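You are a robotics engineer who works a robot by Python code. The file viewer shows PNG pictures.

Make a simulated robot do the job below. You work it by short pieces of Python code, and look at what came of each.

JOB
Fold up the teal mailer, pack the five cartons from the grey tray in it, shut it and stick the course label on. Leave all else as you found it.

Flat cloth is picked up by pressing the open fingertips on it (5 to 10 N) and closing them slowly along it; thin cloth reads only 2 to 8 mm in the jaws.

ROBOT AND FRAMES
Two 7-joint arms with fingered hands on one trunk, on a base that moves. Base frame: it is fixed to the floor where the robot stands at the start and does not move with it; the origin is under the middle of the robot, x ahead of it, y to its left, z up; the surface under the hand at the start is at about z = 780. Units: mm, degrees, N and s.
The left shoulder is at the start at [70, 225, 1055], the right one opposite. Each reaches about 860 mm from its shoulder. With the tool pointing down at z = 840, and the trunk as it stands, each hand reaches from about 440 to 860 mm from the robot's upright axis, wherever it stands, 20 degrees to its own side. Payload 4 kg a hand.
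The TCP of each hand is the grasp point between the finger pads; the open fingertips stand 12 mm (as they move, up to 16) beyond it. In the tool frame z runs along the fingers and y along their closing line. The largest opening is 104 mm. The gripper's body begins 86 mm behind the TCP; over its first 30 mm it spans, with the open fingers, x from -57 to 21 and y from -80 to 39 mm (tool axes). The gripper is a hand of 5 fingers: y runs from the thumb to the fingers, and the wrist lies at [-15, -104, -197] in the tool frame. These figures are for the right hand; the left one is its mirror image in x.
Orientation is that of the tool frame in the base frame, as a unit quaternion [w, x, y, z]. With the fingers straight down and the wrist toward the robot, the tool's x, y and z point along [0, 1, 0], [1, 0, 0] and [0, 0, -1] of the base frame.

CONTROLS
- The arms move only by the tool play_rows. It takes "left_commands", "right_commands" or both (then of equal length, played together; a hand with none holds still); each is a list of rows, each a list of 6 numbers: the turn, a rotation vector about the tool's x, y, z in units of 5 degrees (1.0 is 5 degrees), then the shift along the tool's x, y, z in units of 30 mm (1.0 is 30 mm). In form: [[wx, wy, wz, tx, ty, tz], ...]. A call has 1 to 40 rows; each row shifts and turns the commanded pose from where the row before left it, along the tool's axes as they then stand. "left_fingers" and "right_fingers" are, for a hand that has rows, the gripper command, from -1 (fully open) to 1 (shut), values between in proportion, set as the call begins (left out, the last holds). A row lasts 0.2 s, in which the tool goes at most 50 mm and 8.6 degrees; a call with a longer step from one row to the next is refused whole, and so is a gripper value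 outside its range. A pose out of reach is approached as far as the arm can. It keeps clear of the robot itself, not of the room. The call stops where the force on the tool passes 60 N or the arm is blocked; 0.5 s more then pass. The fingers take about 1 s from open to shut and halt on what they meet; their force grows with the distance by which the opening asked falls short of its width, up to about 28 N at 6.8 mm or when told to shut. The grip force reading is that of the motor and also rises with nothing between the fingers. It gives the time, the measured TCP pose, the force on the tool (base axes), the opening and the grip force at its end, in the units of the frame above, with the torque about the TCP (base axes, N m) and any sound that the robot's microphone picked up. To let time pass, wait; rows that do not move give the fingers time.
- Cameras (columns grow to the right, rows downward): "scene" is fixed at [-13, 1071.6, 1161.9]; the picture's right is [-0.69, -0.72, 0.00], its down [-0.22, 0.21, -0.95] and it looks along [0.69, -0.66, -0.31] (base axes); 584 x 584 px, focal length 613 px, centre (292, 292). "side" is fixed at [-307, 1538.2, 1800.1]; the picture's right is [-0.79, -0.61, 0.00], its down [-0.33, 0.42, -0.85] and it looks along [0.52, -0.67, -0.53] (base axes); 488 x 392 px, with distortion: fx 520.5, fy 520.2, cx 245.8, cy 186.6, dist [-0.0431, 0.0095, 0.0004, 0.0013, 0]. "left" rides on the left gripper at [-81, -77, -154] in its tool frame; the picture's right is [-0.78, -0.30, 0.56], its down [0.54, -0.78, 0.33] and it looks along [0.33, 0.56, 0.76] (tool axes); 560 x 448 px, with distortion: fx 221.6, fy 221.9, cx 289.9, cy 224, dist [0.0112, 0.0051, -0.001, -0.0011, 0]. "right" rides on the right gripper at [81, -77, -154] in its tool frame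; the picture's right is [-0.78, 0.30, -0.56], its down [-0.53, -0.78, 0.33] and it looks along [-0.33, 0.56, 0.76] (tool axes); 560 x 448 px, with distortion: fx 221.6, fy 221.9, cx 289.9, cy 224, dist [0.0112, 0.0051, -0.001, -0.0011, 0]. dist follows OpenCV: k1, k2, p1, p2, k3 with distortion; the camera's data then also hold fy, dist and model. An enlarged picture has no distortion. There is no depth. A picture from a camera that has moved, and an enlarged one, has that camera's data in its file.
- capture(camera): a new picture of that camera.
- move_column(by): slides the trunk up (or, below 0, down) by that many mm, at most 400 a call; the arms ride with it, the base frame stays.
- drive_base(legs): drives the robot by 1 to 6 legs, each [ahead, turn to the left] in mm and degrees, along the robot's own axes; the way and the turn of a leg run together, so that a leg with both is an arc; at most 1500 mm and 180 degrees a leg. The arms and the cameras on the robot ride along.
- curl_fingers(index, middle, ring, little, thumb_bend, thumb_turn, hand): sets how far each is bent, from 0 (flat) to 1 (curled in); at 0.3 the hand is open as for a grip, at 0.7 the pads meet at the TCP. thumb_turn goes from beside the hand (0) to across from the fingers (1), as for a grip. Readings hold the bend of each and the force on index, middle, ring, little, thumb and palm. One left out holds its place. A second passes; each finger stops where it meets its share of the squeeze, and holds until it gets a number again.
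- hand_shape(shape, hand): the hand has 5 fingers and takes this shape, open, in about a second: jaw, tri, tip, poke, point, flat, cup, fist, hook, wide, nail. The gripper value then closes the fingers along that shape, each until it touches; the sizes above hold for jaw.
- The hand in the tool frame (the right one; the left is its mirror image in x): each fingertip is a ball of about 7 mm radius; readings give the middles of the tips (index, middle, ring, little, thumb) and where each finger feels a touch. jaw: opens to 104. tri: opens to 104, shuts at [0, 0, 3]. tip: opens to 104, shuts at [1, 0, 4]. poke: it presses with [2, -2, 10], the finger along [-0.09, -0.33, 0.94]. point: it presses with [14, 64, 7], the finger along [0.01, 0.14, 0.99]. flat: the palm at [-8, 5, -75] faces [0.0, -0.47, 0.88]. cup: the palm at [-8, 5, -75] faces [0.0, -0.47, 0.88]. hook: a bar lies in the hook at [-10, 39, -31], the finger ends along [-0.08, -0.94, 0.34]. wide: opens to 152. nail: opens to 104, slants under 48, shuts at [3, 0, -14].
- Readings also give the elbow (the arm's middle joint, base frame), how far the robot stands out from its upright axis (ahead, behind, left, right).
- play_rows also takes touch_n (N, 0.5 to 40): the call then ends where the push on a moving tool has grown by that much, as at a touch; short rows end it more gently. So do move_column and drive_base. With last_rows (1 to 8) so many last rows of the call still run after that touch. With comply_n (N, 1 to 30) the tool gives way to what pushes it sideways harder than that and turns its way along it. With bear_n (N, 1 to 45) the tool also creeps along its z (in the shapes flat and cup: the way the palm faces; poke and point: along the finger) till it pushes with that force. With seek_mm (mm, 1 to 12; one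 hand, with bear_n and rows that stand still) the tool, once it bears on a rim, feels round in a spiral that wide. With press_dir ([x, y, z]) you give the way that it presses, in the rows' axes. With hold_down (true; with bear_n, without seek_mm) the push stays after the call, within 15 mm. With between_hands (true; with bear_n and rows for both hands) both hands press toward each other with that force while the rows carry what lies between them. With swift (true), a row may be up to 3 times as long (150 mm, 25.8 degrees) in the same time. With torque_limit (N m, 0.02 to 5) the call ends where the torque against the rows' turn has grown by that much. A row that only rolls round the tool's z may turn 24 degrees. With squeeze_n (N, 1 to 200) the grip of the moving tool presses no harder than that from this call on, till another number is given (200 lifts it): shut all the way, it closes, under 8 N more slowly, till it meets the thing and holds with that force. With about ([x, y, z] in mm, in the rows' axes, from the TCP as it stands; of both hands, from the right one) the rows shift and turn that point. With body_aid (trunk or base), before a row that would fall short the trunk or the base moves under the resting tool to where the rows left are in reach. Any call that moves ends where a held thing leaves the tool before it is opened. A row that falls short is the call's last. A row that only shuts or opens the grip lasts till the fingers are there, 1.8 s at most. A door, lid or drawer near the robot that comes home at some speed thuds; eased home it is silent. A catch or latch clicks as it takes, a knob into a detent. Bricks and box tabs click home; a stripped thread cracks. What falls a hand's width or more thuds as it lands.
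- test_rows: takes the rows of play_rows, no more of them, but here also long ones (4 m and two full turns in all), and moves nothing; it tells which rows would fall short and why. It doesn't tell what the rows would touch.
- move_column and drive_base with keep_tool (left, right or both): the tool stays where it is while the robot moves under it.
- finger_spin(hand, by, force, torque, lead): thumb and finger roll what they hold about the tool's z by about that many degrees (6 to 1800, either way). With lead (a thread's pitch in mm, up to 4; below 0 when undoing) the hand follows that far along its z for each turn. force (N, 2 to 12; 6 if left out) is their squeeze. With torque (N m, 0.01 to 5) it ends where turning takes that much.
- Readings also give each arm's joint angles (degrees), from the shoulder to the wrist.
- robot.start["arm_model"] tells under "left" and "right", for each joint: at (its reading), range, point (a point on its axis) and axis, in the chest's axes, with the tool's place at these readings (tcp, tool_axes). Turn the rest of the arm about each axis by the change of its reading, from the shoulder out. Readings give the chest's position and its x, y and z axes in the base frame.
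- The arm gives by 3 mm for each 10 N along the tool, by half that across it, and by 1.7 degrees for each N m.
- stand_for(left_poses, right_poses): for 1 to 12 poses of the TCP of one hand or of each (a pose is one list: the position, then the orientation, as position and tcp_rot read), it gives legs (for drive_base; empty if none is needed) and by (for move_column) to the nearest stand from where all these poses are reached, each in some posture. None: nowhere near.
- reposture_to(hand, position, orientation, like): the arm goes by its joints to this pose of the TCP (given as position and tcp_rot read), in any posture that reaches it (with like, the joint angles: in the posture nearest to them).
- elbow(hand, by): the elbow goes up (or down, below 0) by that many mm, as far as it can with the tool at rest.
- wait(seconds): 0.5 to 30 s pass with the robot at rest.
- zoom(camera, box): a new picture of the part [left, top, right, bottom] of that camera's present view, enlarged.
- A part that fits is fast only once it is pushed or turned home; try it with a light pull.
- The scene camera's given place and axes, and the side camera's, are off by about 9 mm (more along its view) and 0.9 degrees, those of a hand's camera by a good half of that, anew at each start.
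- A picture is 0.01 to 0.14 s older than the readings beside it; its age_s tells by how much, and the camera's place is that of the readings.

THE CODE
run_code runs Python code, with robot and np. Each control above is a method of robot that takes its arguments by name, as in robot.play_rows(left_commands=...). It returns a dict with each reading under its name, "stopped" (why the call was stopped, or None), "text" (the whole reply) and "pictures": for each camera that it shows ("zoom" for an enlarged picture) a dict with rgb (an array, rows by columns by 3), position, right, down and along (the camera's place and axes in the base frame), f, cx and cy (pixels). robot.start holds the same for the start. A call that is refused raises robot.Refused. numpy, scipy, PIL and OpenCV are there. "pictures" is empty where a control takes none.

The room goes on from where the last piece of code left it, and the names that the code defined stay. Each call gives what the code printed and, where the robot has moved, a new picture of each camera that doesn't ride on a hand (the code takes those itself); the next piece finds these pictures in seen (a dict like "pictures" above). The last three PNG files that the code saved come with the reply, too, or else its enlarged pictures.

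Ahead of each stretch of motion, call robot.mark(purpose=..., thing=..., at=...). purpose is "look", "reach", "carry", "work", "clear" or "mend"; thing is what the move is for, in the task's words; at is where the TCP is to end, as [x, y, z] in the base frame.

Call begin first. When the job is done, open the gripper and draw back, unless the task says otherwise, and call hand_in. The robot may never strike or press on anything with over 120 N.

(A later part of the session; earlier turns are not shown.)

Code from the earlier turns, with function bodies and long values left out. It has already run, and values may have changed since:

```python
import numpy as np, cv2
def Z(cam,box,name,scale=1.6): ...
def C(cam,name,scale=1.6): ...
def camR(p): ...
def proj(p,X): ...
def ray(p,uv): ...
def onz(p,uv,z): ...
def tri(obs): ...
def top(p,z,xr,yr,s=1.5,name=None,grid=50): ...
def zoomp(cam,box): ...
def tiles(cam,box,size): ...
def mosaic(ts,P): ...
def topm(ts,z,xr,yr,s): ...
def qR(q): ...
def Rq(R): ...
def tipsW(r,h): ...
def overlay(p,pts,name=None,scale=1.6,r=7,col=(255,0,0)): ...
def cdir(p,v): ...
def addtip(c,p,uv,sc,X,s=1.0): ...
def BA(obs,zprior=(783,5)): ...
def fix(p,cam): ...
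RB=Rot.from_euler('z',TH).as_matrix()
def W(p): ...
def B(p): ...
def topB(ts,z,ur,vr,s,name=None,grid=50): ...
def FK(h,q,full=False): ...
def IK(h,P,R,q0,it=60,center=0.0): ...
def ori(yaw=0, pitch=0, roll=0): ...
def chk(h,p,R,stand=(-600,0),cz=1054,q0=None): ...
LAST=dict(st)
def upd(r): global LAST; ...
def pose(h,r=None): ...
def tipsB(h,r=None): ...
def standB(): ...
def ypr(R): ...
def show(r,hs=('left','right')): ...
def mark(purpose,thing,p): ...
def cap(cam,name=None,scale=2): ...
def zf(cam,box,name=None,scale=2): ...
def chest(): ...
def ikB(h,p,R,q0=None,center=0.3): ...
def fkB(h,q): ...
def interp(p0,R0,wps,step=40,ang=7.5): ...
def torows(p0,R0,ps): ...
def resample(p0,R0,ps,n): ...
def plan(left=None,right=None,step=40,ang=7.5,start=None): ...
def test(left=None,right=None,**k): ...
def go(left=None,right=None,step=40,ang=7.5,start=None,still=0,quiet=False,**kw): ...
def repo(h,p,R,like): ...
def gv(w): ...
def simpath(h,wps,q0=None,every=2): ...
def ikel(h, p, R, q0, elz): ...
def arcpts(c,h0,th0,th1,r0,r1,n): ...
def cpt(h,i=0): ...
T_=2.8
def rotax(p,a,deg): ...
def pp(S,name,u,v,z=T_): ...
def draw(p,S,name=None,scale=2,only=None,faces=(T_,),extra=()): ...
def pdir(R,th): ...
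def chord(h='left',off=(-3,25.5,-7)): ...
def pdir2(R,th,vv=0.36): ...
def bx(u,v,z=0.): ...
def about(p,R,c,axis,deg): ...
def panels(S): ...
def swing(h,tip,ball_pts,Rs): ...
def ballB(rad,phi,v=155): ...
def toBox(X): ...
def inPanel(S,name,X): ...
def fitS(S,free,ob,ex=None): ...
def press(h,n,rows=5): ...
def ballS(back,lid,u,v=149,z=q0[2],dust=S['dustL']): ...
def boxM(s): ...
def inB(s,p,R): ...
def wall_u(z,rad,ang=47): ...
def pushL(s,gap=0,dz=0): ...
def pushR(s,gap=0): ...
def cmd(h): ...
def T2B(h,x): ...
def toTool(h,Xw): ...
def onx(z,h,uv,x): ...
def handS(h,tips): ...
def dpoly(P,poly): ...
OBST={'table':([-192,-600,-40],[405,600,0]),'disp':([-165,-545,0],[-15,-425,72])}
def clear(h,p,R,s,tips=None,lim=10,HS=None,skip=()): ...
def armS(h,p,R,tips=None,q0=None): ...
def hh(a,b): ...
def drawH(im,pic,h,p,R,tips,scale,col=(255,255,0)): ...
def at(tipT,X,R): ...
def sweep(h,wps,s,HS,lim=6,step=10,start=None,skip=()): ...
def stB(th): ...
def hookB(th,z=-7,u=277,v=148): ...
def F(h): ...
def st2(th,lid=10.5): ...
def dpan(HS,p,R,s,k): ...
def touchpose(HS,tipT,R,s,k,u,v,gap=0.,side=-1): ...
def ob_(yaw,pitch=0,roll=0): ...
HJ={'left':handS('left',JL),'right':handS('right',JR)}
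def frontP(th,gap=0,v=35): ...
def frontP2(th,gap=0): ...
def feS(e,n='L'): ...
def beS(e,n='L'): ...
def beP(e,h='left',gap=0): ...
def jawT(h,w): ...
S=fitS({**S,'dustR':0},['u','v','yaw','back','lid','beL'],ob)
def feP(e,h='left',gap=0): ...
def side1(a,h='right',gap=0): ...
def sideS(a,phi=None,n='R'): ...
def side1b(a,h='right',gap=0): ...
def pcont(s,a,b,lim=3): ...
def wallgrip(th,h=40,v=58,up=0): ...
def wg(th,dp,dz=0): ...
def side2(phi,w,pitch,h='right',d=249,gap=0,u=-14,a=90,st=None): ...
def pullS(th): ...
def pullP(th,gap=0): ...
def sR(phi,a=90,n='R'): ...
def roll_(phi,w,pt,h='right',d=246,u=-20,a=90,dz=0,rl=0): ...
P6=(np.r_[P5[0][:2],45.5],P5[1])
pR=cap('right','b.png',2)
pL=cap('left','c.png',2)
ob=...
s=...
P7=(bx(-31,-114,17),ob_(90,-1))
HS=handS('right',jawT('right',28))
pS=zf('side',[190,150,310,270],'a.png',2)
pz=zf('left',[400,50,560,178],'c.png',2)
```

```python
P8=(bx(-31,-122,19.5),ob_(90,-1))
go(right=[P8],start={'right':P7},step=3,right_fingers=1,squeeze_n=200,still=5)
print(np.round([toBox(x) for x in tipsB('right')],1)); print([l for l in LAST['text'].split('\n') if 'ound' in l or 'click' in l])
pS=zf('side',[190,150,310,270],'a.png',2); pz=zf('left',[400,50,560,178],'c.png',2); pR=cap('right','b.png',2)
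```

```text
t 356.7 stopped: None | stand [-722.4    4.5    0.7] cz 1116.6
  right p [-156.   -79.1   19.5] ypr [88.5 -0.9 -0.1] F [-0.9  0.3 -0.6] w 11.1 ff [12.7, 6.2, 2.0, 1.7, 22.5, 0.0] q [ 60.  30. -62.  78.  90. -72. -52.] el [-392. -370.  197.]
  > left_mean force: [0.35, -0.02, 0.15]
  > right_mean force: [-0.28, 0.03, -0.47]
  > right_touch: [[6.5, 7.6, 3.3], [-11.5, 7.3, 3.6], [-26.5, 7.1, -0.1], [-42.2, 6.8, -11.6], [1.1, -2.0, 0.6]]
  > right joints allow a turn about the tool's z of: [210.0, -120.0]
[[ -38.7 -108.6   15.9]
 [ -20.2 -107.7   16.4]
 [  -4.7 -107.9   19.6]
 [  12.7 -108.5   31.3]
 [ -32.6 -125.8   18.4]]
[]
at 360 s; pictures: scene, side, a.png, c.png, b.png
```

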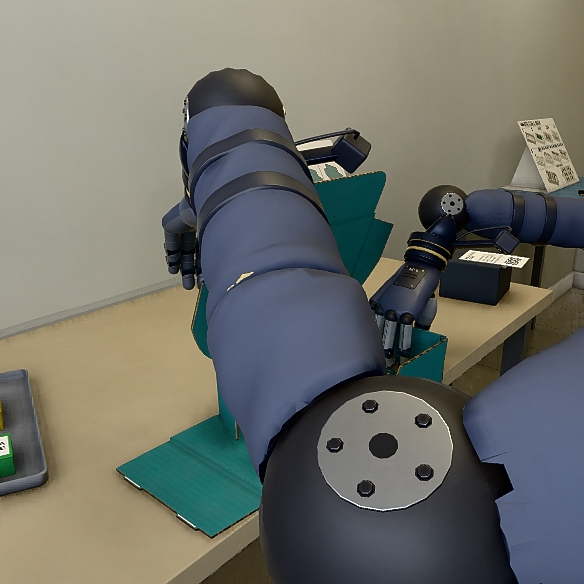

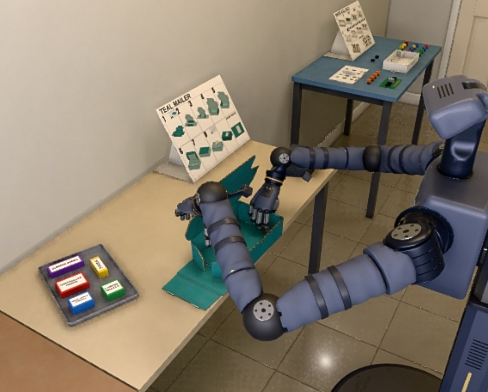

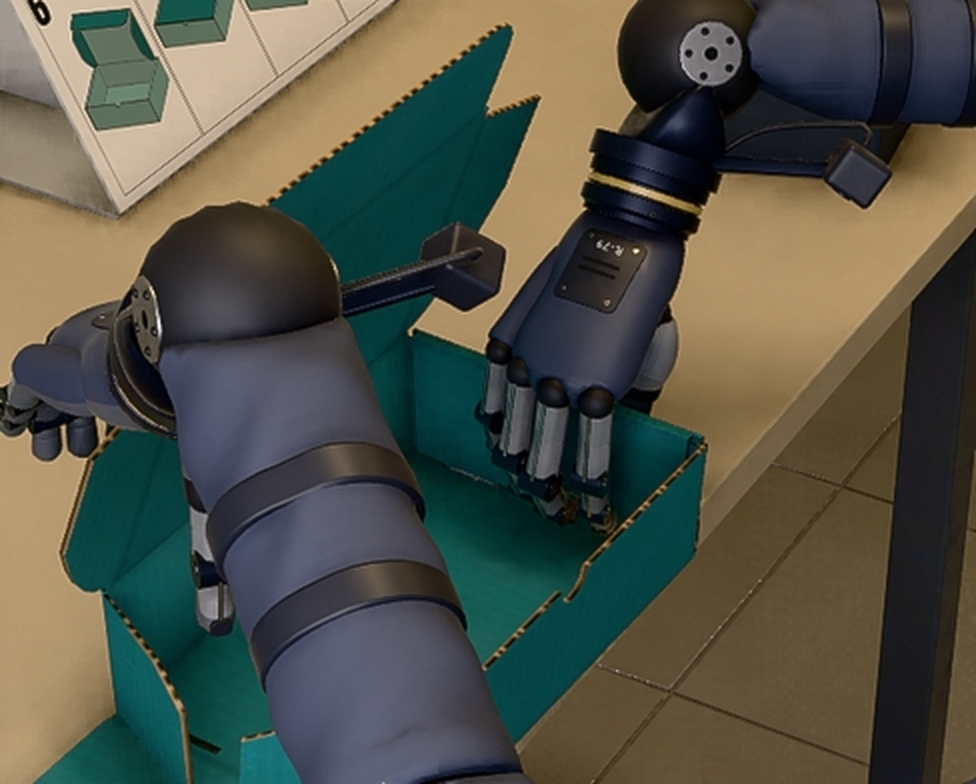

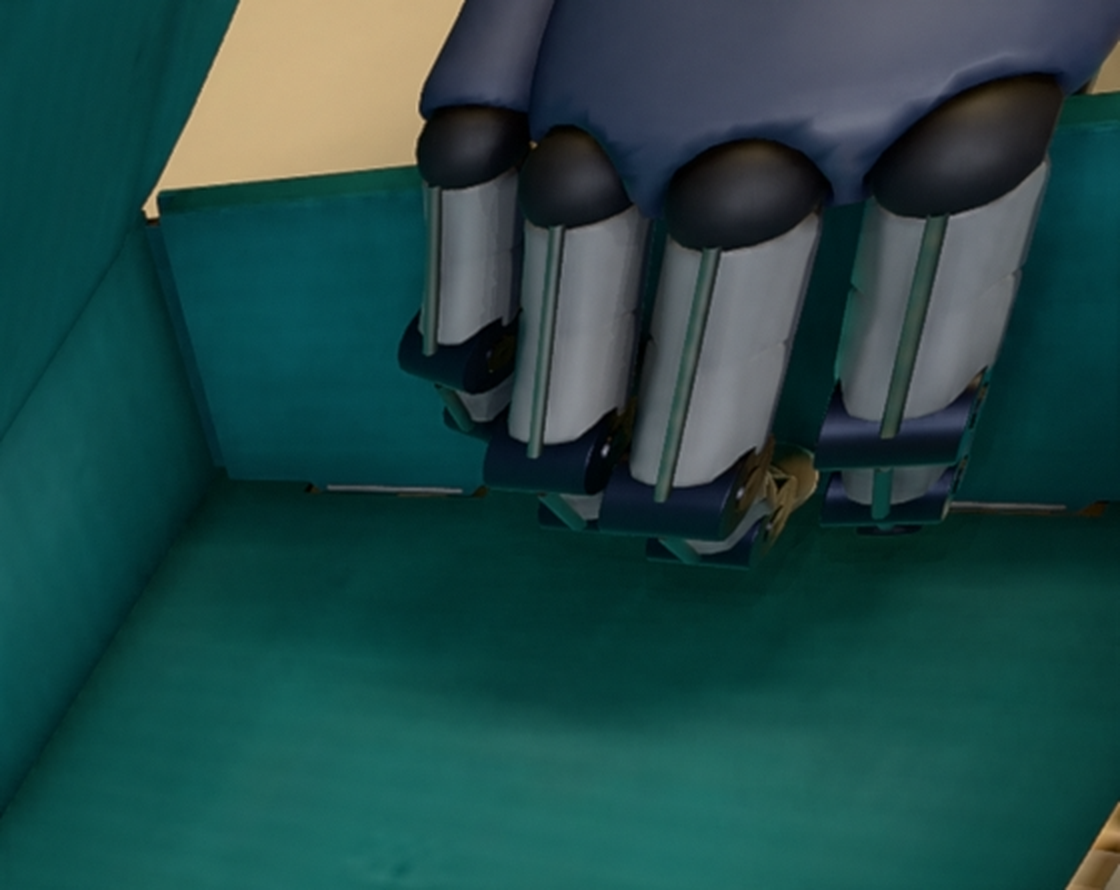

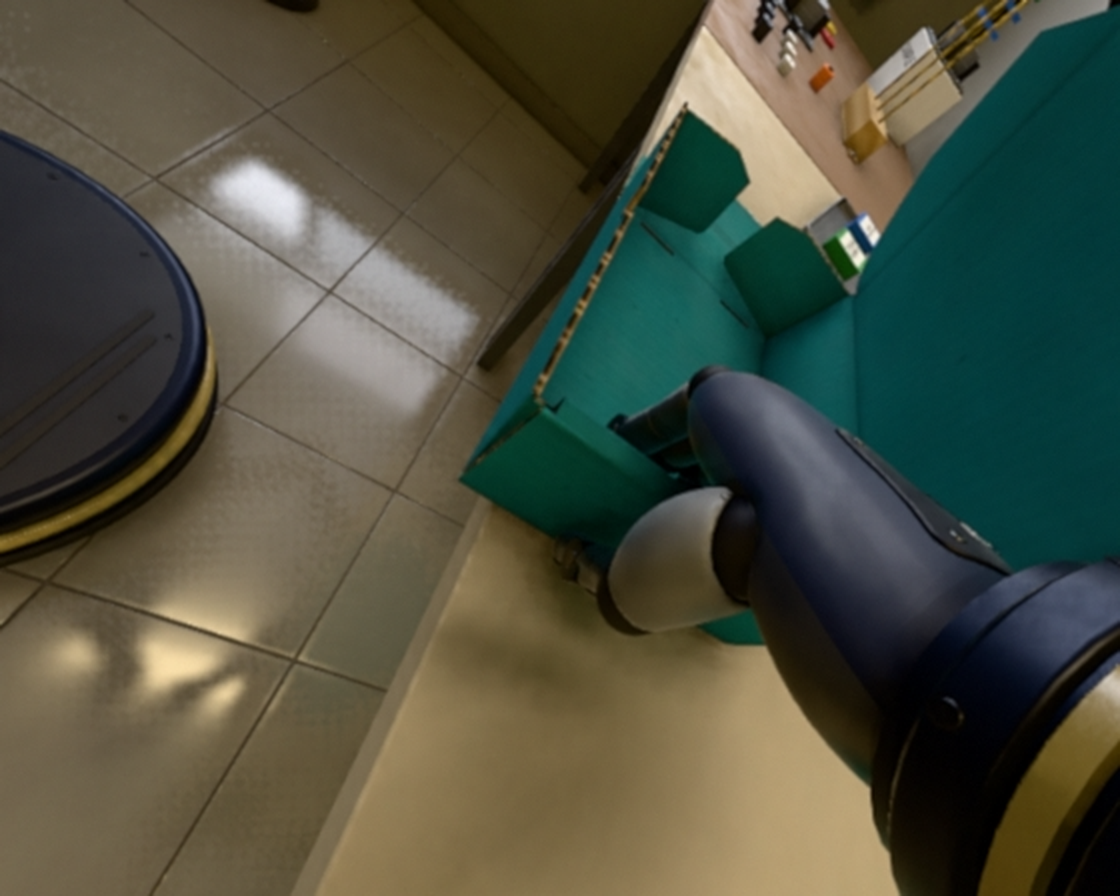

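```python
r=upd(robot.play_rows(right_commands=[[0]*6]*8,bear_n=18)); show(r,['right'])
print(np.round([toBox(x) for x in tipsB('right')],1)); print(list(r.keys()))
pS=zf('side',[236,196,284,234],'a.png',2); pz=zf('left',[400,50,560,178],'c.png',2)
```

```text
t 363.8 stopped: None | stand [-722.4    4.5    0.7] cz 1116.7
  right p [-155.8  -79.9   14.8] ypr [88.6 -0.5 -0.5] F [-0.7 -3.  17.9] w 11.3 ff [17.9, 6.2, 1.1, 1.3, 25.7, 0.0] q [ 59.  30. -62.  77.  90. -71. -53.] el [-394. -366.  199.]
  > left_mean force: [0.3, 0.3, 0.05]
  > left_touch: [[-12.2, 40.2, -21.4], -, -, -, -]
  > right_mean force: [-0.8, -2.66, 13.83]
  > right_touch: [[5.9, 8.5, 4.9], [-10.8, 7.5, 2.9], [-26.8, 5.9, -0.6], [-43.1, 6.6, -12.3], [-0.5, -2.7, 1.0]]
  > right joints allow a turn about the tool's z of: [140.0, -110.0]
[[ -36.5 -110.1   11.6]
 [ -19.9 -108.4   11.9]
 [  -4.2 -108.7   15.8]
 [  12.1 -109.6   27. ]
 [ -31.  -127.5   15.1]]
['stopped', 'text', 'time', 'left_position', 'left_tcp_rot', 'left_wrist_force', 'left_mean force', 'left_torque', 'left_gripper_width', 'left_grasp_force', 'left_shape', 'left_bend', 'left_finger forces', 'left_fingertips', 'left_touch', 'left_joint angles', 'left_elbow', 'right_position', 'right_tcp_rot', 'right_wrist_force', 'right_mean force', 'right_torque', 'right_gripper_width', 'right_grasp_force', 'right_shape', 'right_bend', 'right_finger forces', 'right_fingertips', 'right_touch', 'right_joint angles', 'right_elbow', "right joints allow a turn about the tool's z of", 'trunk travel left (down, up)', 'robot x, y, heading', 'stands out', 'chest position', 'chest axes', 'pictures']
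at 366 s; pictures: scene, side, a.png, c.png
```

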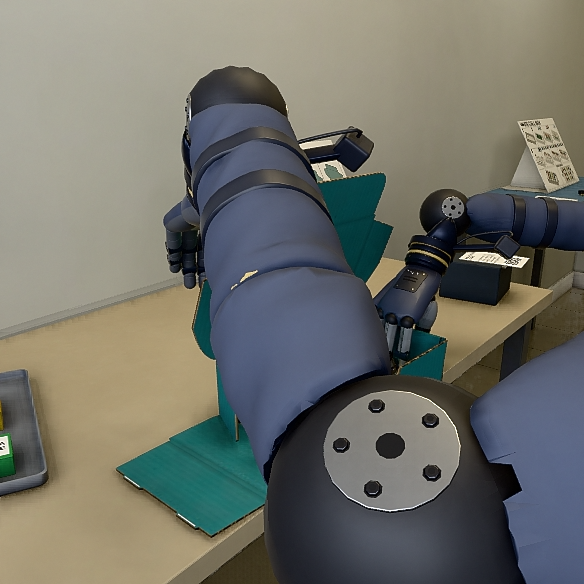

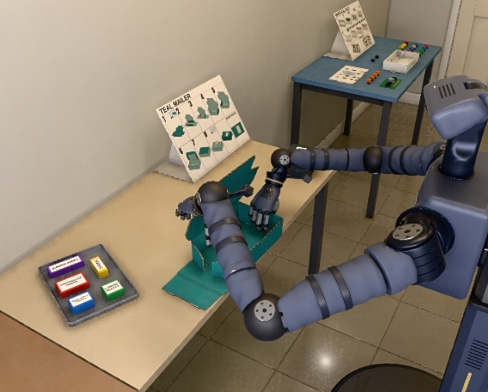

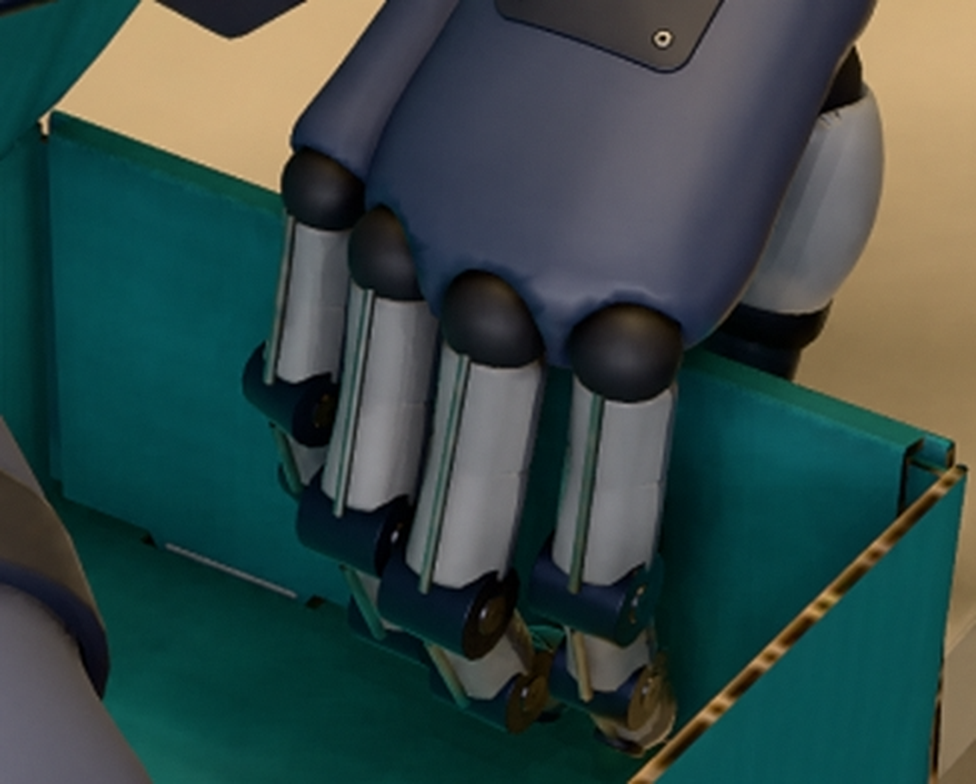

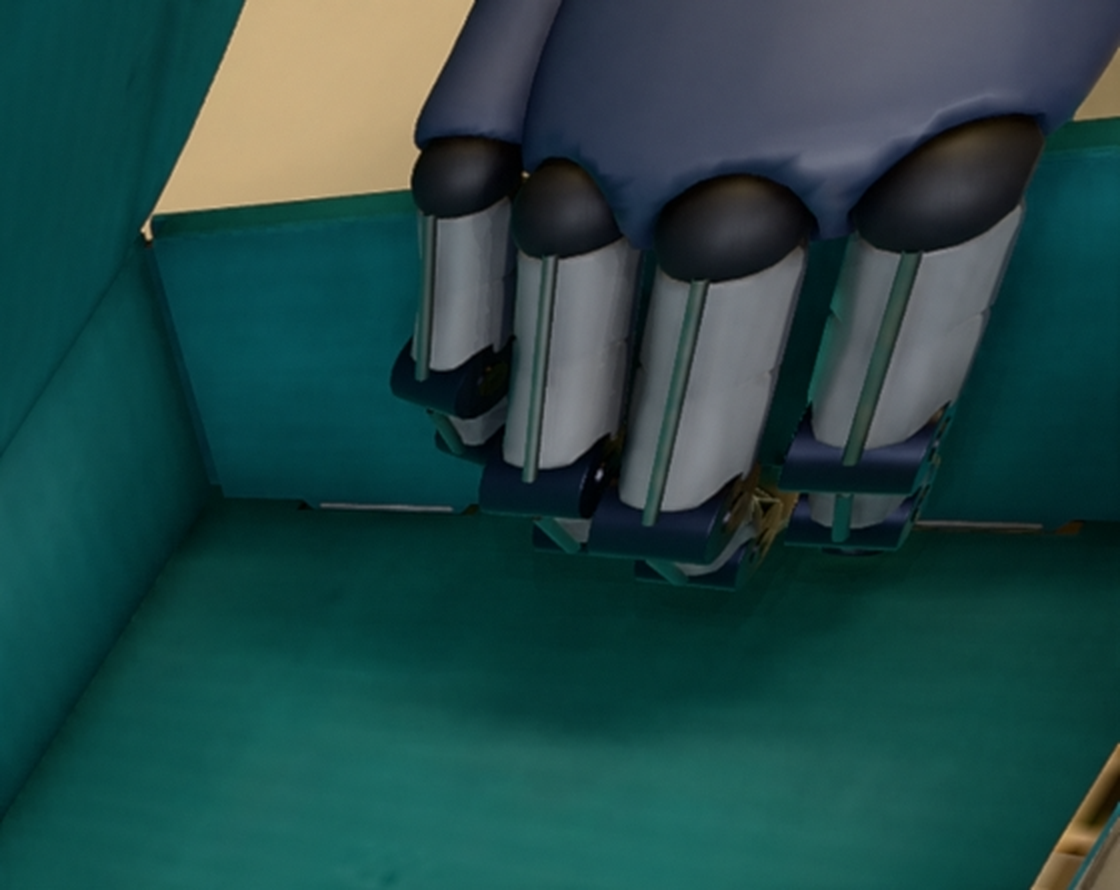

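```python
pz=zf('left',[425,100,485,148],'c.png',2)
pz2=zf('left',[500,100,560,148],'b.png',2)
pS=zf('side',[238,214,262,233],'a.png',2)
print(LAST['right_fingertips'],LAST['right_bend'])
```

```text
[[5.5, 10.8, 3.1], [-11.1, 12.4, 2.9], [-26.9, 12.0, -0.8], [-43.3, 10.9, -11.9], [0.0, -6.7, -0.2]] [0.68, 0.68, 0.67, 0.69, 0.66, 1.0]
at 370 s; pictures: c.png, b.png, a.png
```

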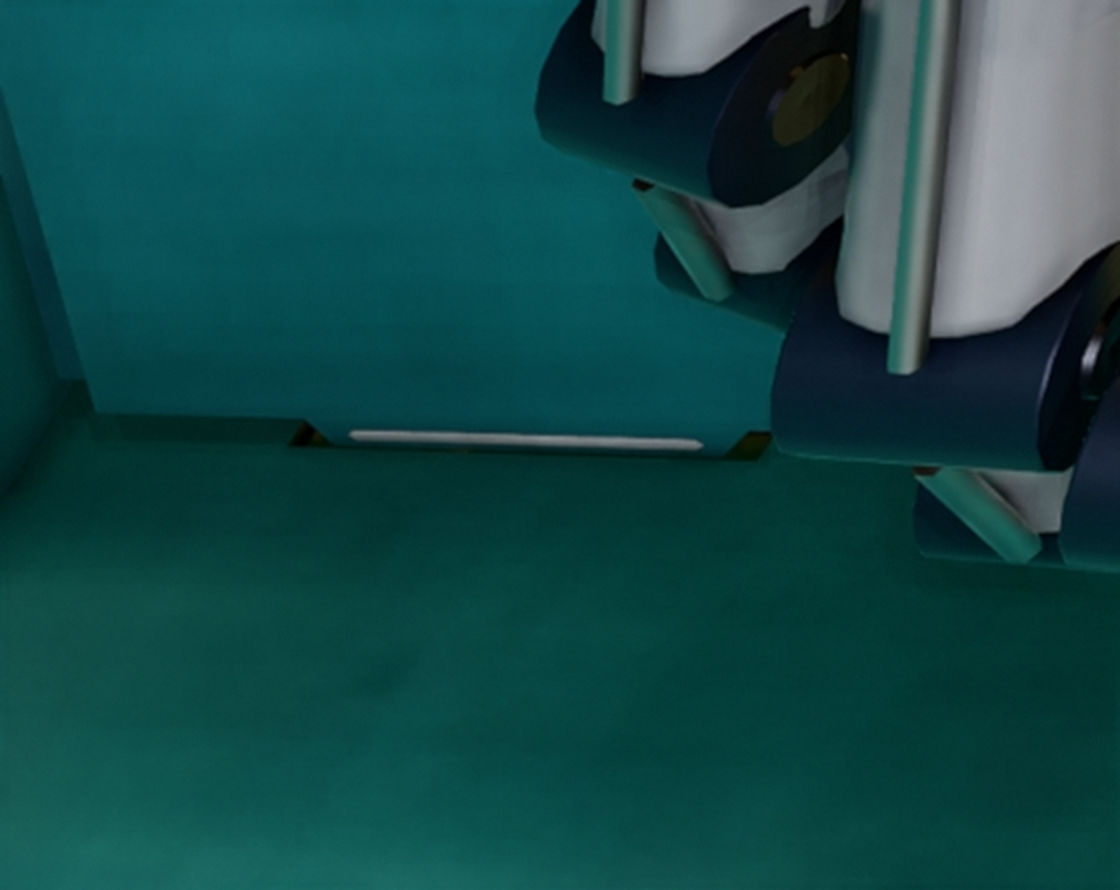

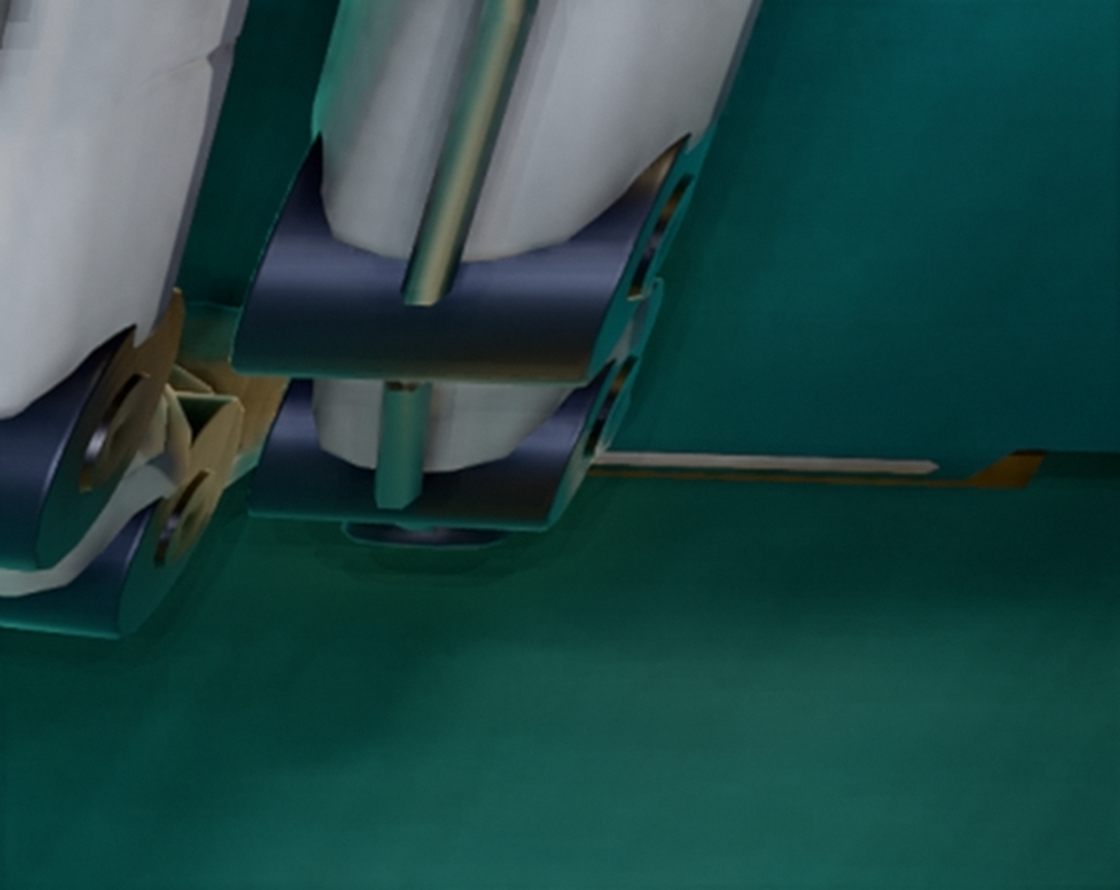

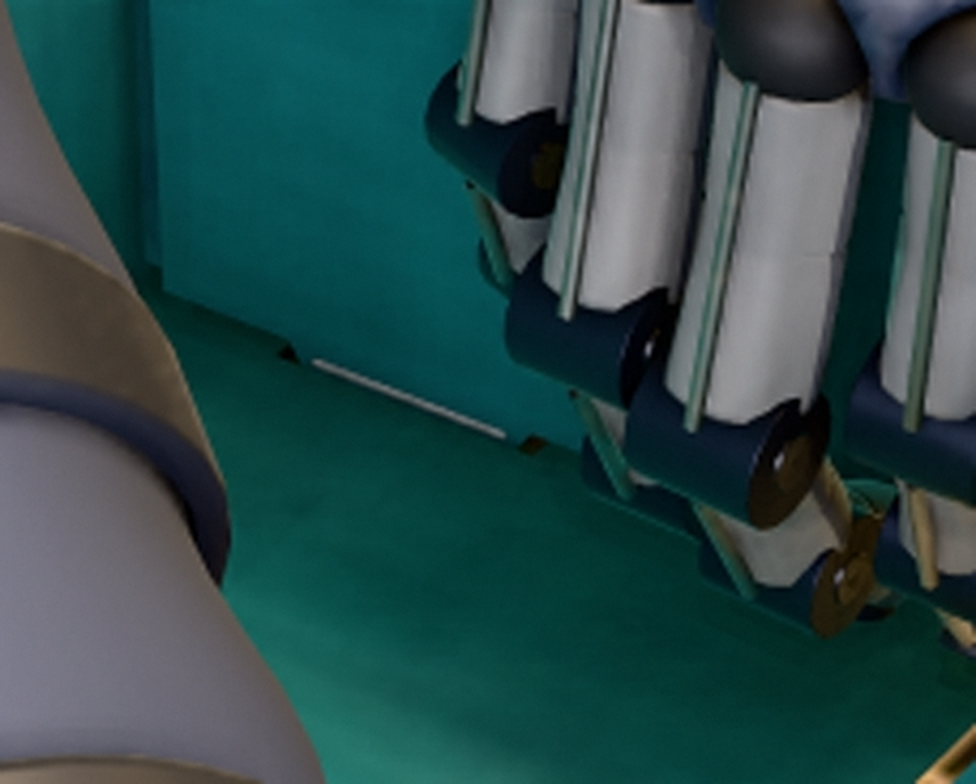

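```python
def lin(p,sl,tb):
    A=[toBox(B(onz(p,np.array(x)/2,W([0,0,2.8])[2]))) for x in sl]; Tt=[toBox(B(onz(p,np.array(x)/2,W([0,0,2.8])[2]))) for x in tb]
    c=toBox(B(p['position'])); e=(A[1]-A[0])/np.linalg.norm(A[1]-A[0]); n=np.array([-e[1],e[0],0]); n*=-np.sign(n[1])
    off=np.mean([(t-A[0])@n for t in Tt]); k=abs((c-A[0])@n)/(c[2]-2.8)
    print(np.round(A,1),np.round(Tt,1),'off',off,'cot',k); return off,k
o1,k1=lin(pz,[(288,446),(765,460)],[(305,419),(747,431)]); o2,k2=lin(pS,[(277,358),(528,457)],[(290,341),(530,437)])
H=(o2-o1)/(k2-k1); print('H',H,'g',o1-k1*H)
```

```text
[[  58.4 -117.4    2.8]
 [  23.9 -117.     2.8]] [[  58.3 -120.2    2.8]
 [  26.2 -119.7    2.8]] off 2.71773922086226 cot 0.8592431947519799
[[  58.8 -114.6    2.8]
 [  25.6 -113.8    2.8]] [[  59.2 -118.1    2.8]
 [  27.3 -117.1    2.8]] off 3.3620640584511827 cot 1.1463417004816723
H 2.24426398859618 g 0.7893706614340572
at 370 s; pictures: none, as the robot has not moved
```

```python
pL=cap('left','c.png',2); pR=cap('right','b.png',2); pS=zf('side',[150,190,310,320],'a.png',2)
show(LAST|{'text':''})
pc,Rc=cmd('right'); print('cmd',toBox(pc),ypr(Rc),'meas',toBox(pose('right')[0]))
print(OBST)
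print({k:np.round(v[1],1).tolist() for k,v in panels(S).items() if k in('dustL','lid','tuck','front','back')})
```

```text
t 363.8 stopped: None | stand [-722.4    4.5    0.7] cz 1116.7
  left p [-104.9  215.8  177.3] ypr [-33.2   7.1   0.3] F [ 1.1  0.3 -0.3] w 96.9 ff [0.3, 0.0, 0.0, 0.0, 0.0, 0.0] q [ 64.  46. -48.  96.  69. -70.   5.] el [-437.  463.  241.]
  right p [-155.8  -79.9   14.8] ypr [88.6 -0.5 -0.5] F [-0.7 -3.  17.9] w 11.3 ff [17.9, 6.2, 1.1, 1.3, 25.7, 0.0] q [ 59.  30. -62.  77.  90. -71. -53.] el [-394. -366.  199.]
cmd [ -30.8 -121.5    3.4] [88.9 -0.5 -0.5] meas [ -31.  -120.8   14.8]
{'table': ([-192, -600, -40], [405, 600, 0]), 'disp': ([-165, -545, 0], [-15, -425, 72])}
{'front': [[-81.5, -123.0], [-152.5, -123.0], [-152.5, -11.0], [-145.0, -8.0], [-142.0, 0.0], [-145.0, 8.0], [-152.5, 11.0], [-152.5, 123.0], [-81.5, 123.0]], 'back': [[81.3, -123.0], [152.2, -123.0], [152.2, 123.0], [81.3, 123.0]], 'lid': [[152.2, -114.5], [311.5, -114.5], [311.5, 114.5], [152.2, 114.5]], 'tuck': [[311.5, -109.5], [355.0, -109.5], [366.0, -106.5], [373.5, -99.0], [376.5, -88.0], [376.5, 88.0], [373.5, 99.0], [366.0, 106.5], [355.0, 109.5], [311.5, 109.5]], 'dustL': [[155.0, 114.5], [157.0, 126.0], [163.0, 137.0], [173.0, 148.0], [186.0, 157.0], [203.0, 167.0], [222.0, 176.5], [283.0, 176.5], [305.0, 114.5]]}
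at 376 s; pictures: scene, side, c.png, b.png, a.png
```

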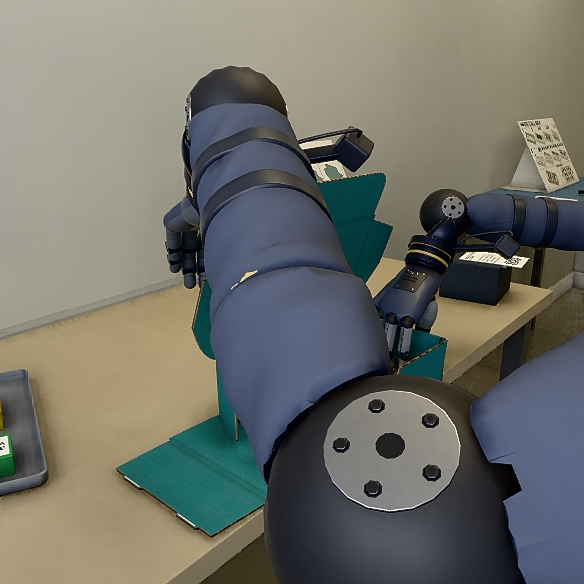

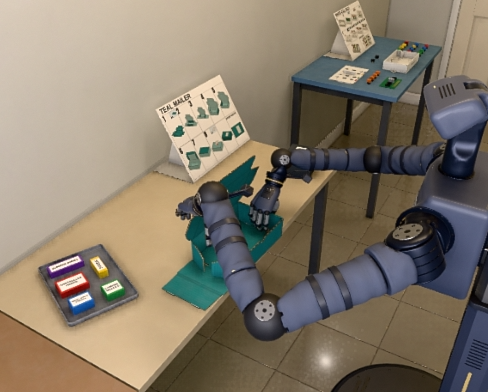

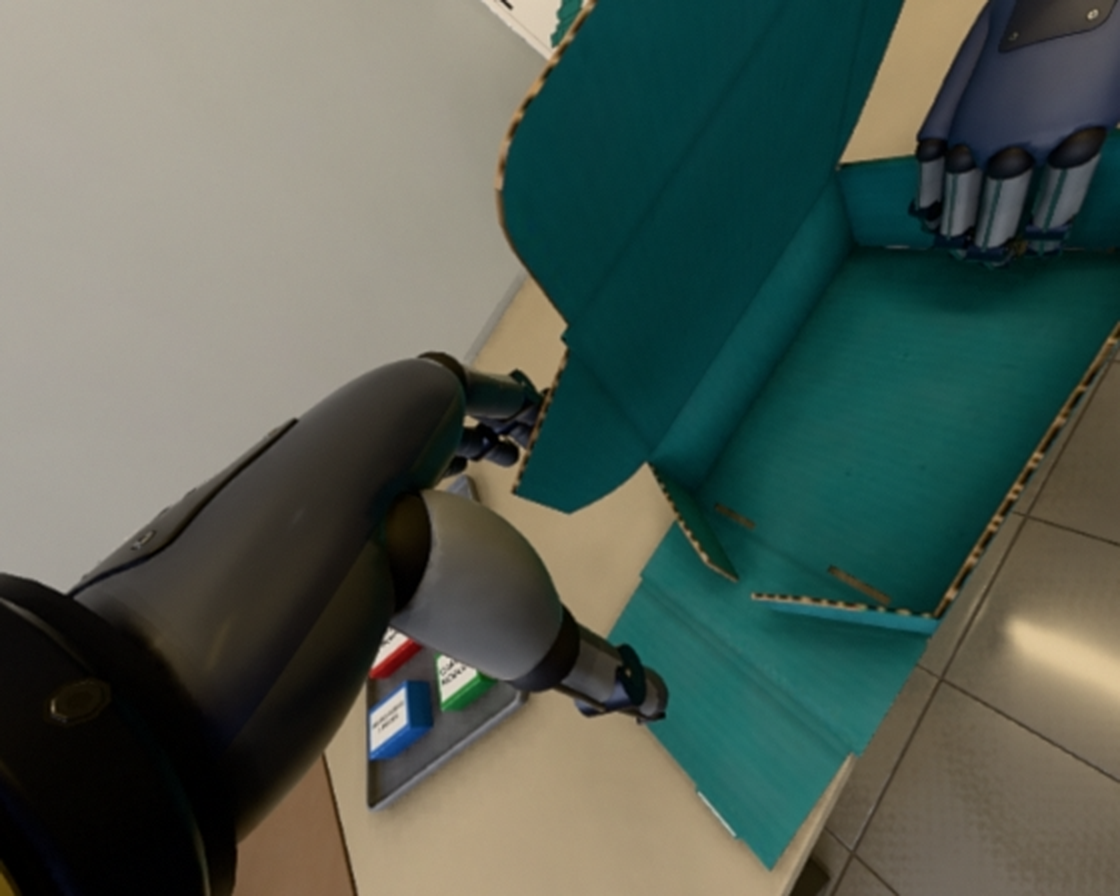

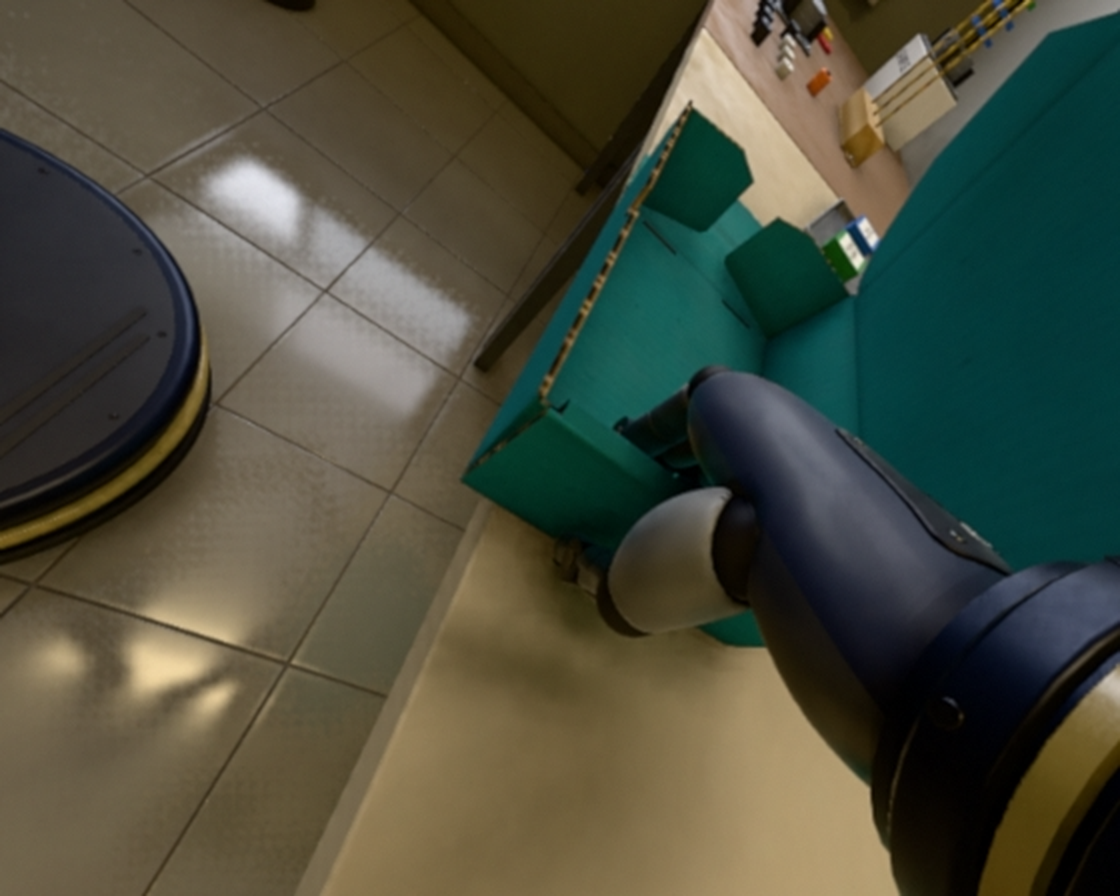

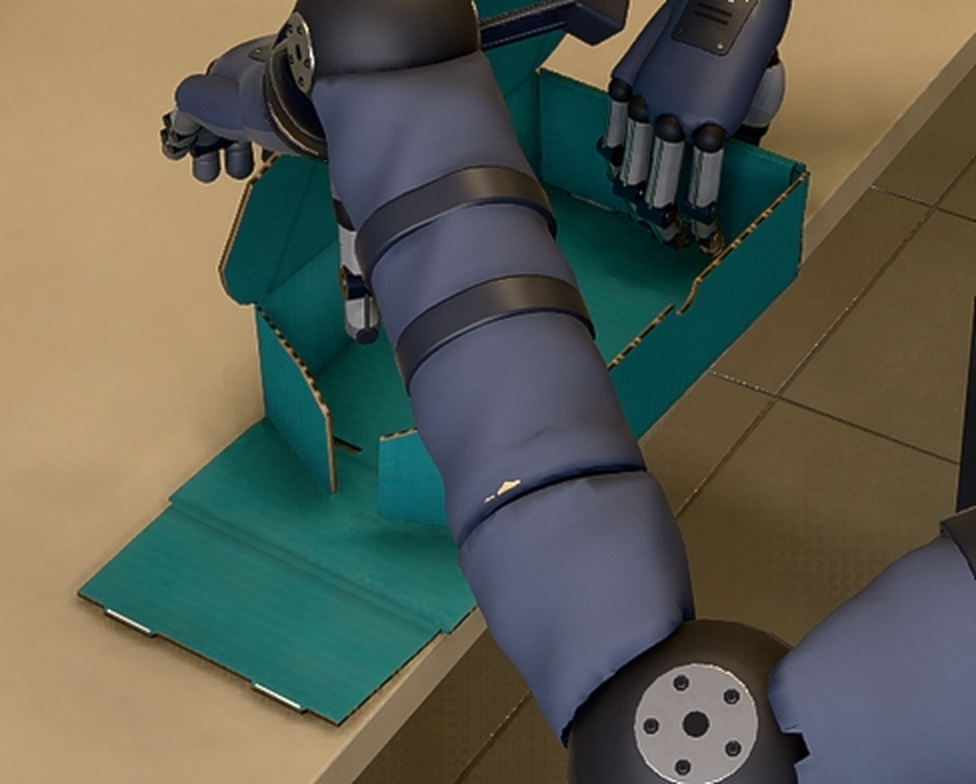

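```python
r=robot.capture(camera='left'); print([k for k in r.keys()][:8])
if 'right_position' in r: upd(r); show(r)
ob=[(pL,2,(770,868),'inL',-75.5,273),(pL,2,(640,577),'outL',82.7,197),(pL,2,(861,753),'outL',-82.7,197),(pS,2,(80,594),'inL',75.5,273),(pS,2,(340,721),'inL',-75.5,273),(pS,2,(169,499),'outL',82.7,197),
    (pL,2,(936,617),'front',-152.5,123,0),(pL,2,(648,463),'back',152.2,123),(pS,2,(807,175),'front',-152.5,-123,0),(pR,2,(463,481),'base',-82.7,-126,0),(pL,2,(515,491),'dustL',283,176.5,1.4),(pL,2,(568,511),'dustL',222,176.5,1.4)]
s=fitS({**S,'stR':75,'inR':105,'outR':90},['u','v','yaw','front','back','lid','dustL'],ob); S.update(s)
draw(pL,S,'c.png')
def turned(S,deg,c=(-31,-121),du=0):
    C=bx(*c); p,R=about(np.array([S['u'],S['v'],0]),np.eye(3),C,[0,0,1],deg); return {**S,'u':p[0]+du,'v':p[1],'yaw':S['yaw']+deg}
S0=dict(S)
for deg in (7,8,9):
    S.update(turned(S0,deg)); S['lid']=-3
    print(deg,S['u'],S['v'],S['yaw'],'corner',bx(-75.5,273))
    for a in (0,10,25):
        p,R=side1(a,'left',0); print('  ',a,p.round(1),ypr(R),clear('left',p,R,sideS(a,None,'L'),HS=HJ['left'],lim=8))
    S.update(S0)
```

```text
['stopped', 'text', 'taken', 'pictures']
{'u': -118.35, 'v': 42.14, 'yaw': -2.23, 'front': 85.47, 'back': 89.08, 'lid': 21.54, 'dustL': -1.03} res [0.3 1.8 1.5 0.2 1.3 1.7 0.3 0.7 2.5 2.9 2.1 2.1] []
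7 -133.2040078604866 45.596636322321075 4.77 corner [-231.1  311.4    0. ]
   0 [-253.5  339.7  -69.4] [-72.2  40.    0. ] {'m2>inL': 0.0, 'm1>inL': 2.5, 'lT>table': 4.0, 'r2>inL': 4.6, 'l3>table': 5.4, 'l2>table': 6.9}
   10 [-252.   344.6  -20.1] [-73.7  38.    0. ] {'m2>inL': 0.0, 'm3>inL': 3.3, 'r2>inL': 4.0, 'r3>inL': 4.3}
   25 [-236.8  338.6   25.2] [-76.5  31.5   0. ] {'m2>inL': 0.0, 'm3>inL': 1.7, 'r2>inL': 4.1, 'r3>inL': 4.1, 'i2>inL': 6.6, 'i3>inL': 6.6}
8 -135.3565972034328 45.94142533113974 5.77 corner [-237.9  310.     0. ]
   0 [-260.8  337.9  -69.4] [-71.2  40.    0. ] {'m2>inL': 0.0, 'm1>inL': 2.5, 'r2>inL': 4.6}
   10 [-259.4  342.8  -20.1] [-72.7  38.    0. ] {'m2>inL': 0.0, 'm3>inL': 3.3, 'r2>inL': 4.0, 'r3>inL': 4.3}
   25 [-244.   337.1   25.2] [-75.5  31.5  -0. ] {'m2>inL': 0.0, 'm3>inL': 1.7, 'r2>inL': 4.1, 'r3>inL': 4.1, 'i2>inL': 6.6, 'i3>inL': 6.6}
9 -137.5148760945128 46.2485939628167 6.77 corner [-244.7  308.4    0. ]
   0 [-268.   336.   -69.4] [-70.2  40.    0. ] {'m2>inL': 0.0, 'm1>inL': 2.5, 'r2>inL': 4.6}
   10 [-266.7  340.9  -20.1] [-71.7  38.    0. ] {'m2>inL': 0.0, 'm3>inL': 3.3, 'r2>inL': 4.0, 'r3>inL': 4.3}
   25 [-251.2  335.4   25.2] [-74.5  31.5  -0. ] {'m2>inL': 0.0, 'm3>inL': 1.7, 'r2>inL': 4.1, 'r3>inL': 4.1, 'i2>inL': 6.6, 'i3>inL': 6.6}
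at 378 s; pictures: c.png
```

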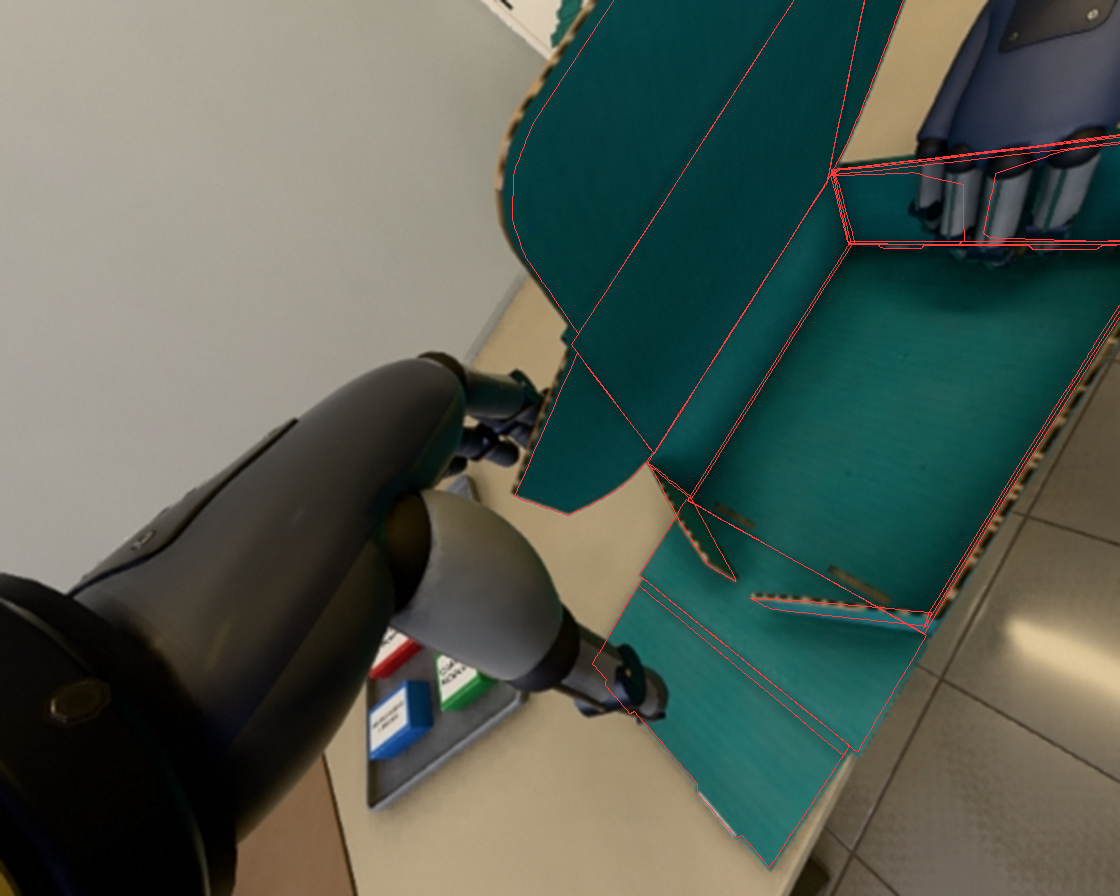

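```python
raw=robot.capture(camera='right')['pictures']['right']
A=np.array([[-0.78,0.30,-0.56],[-0.53,-0.78,0.33],[-0.33,0.56,0.76]])
U,_,Vt=np.linalg.svd(A); A=U@Vt
Rw=camR(raw).T@A; print(toBox(B(raw['position']-Rw@np.array([81,-77,-154.]))),ypr(RB.T@Rw))
pc,Rc=cmd('right'); print('cmd',toBox(pc),ypr(Rc),'meas',toBox(pose('right')[0]))
```

```text
[ -32.2 -122.2   15.9] [88.5 -0.5 -0.7]
cmd [ -32.4 -124.1    3.4] [88.9 -0.5 -0.5] meas [ -32.6 -123.4   14.8]
at 381 s; pictures: scene, side
```

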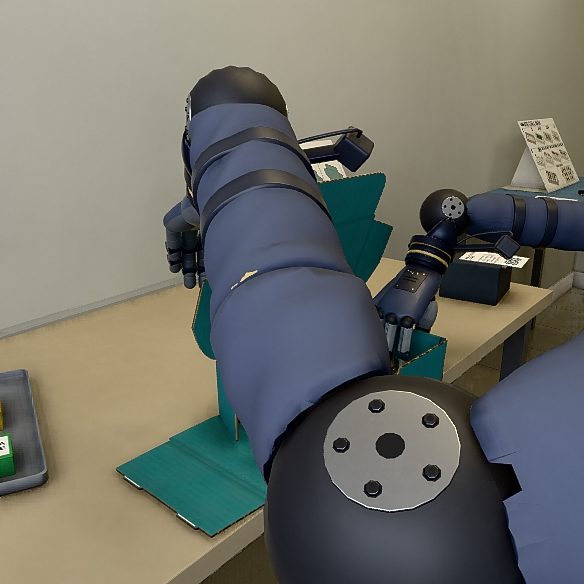

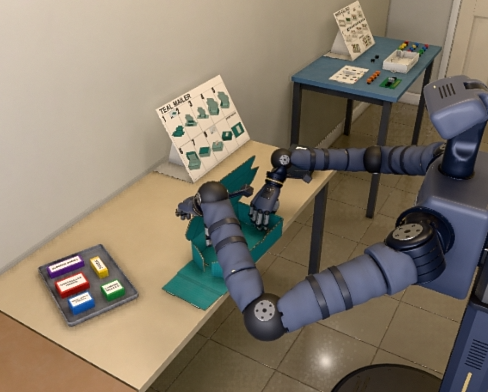

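```python
Q1=(np.r_[pc[:2],17.0],Rc); Q2=about(*Q1,Q1[0],[0,0,1],9.0)
test(right=[(*Q1,7),Q2],start={'right':(pc,Rc)},ang=1.8)
mark('carry','teal mailer',Q2[0])
go(right=[(*Q1,7),Q2],start={'right':(pc,Rc)},ang=1.8)
pL=cap('left','c.png',2); pR=cap('right','b.png',2); pS=zf('side',[150,190,310,320],'a.png',2)
```

```text
rows 7 every row is in reach
right fingertips at the last pose, as now bent (base frame): [[444.0, 427.0, 793.0], [459.0, 433.0, 793.0], [475.0, 437.0, 797.0], [491.0, 440.0, 808.0], [454.0, 411.0, 797.0]]
t 385.1 stopped: None | stand [-722.4    4.5    0.7] cz 1116.4
  right p [-154.1  -80.9   16.7] ypr [97.2 -1.2 -0.2] F [ 0.4 -0.2 -0.3] w 10.8 ff [14.2, 5.6, 0.8, 0.2, 20.9, 0.1] q [ 61.  28. -62.  73.  93. -76. -62.] el [-383. -357.  200.]
  > right_touch: [[8.0, 9.3, 3.5], [-11.8, 7.5, 2.8], [-26.4, 5.1, -0.6], -, [1.9, -0.9, 0.3]]
  > right joints allow a turn about the tool's z of: [220.0, -110.0]
at 389 s; pictures: scene, side, c.png, b.png, a.png
```

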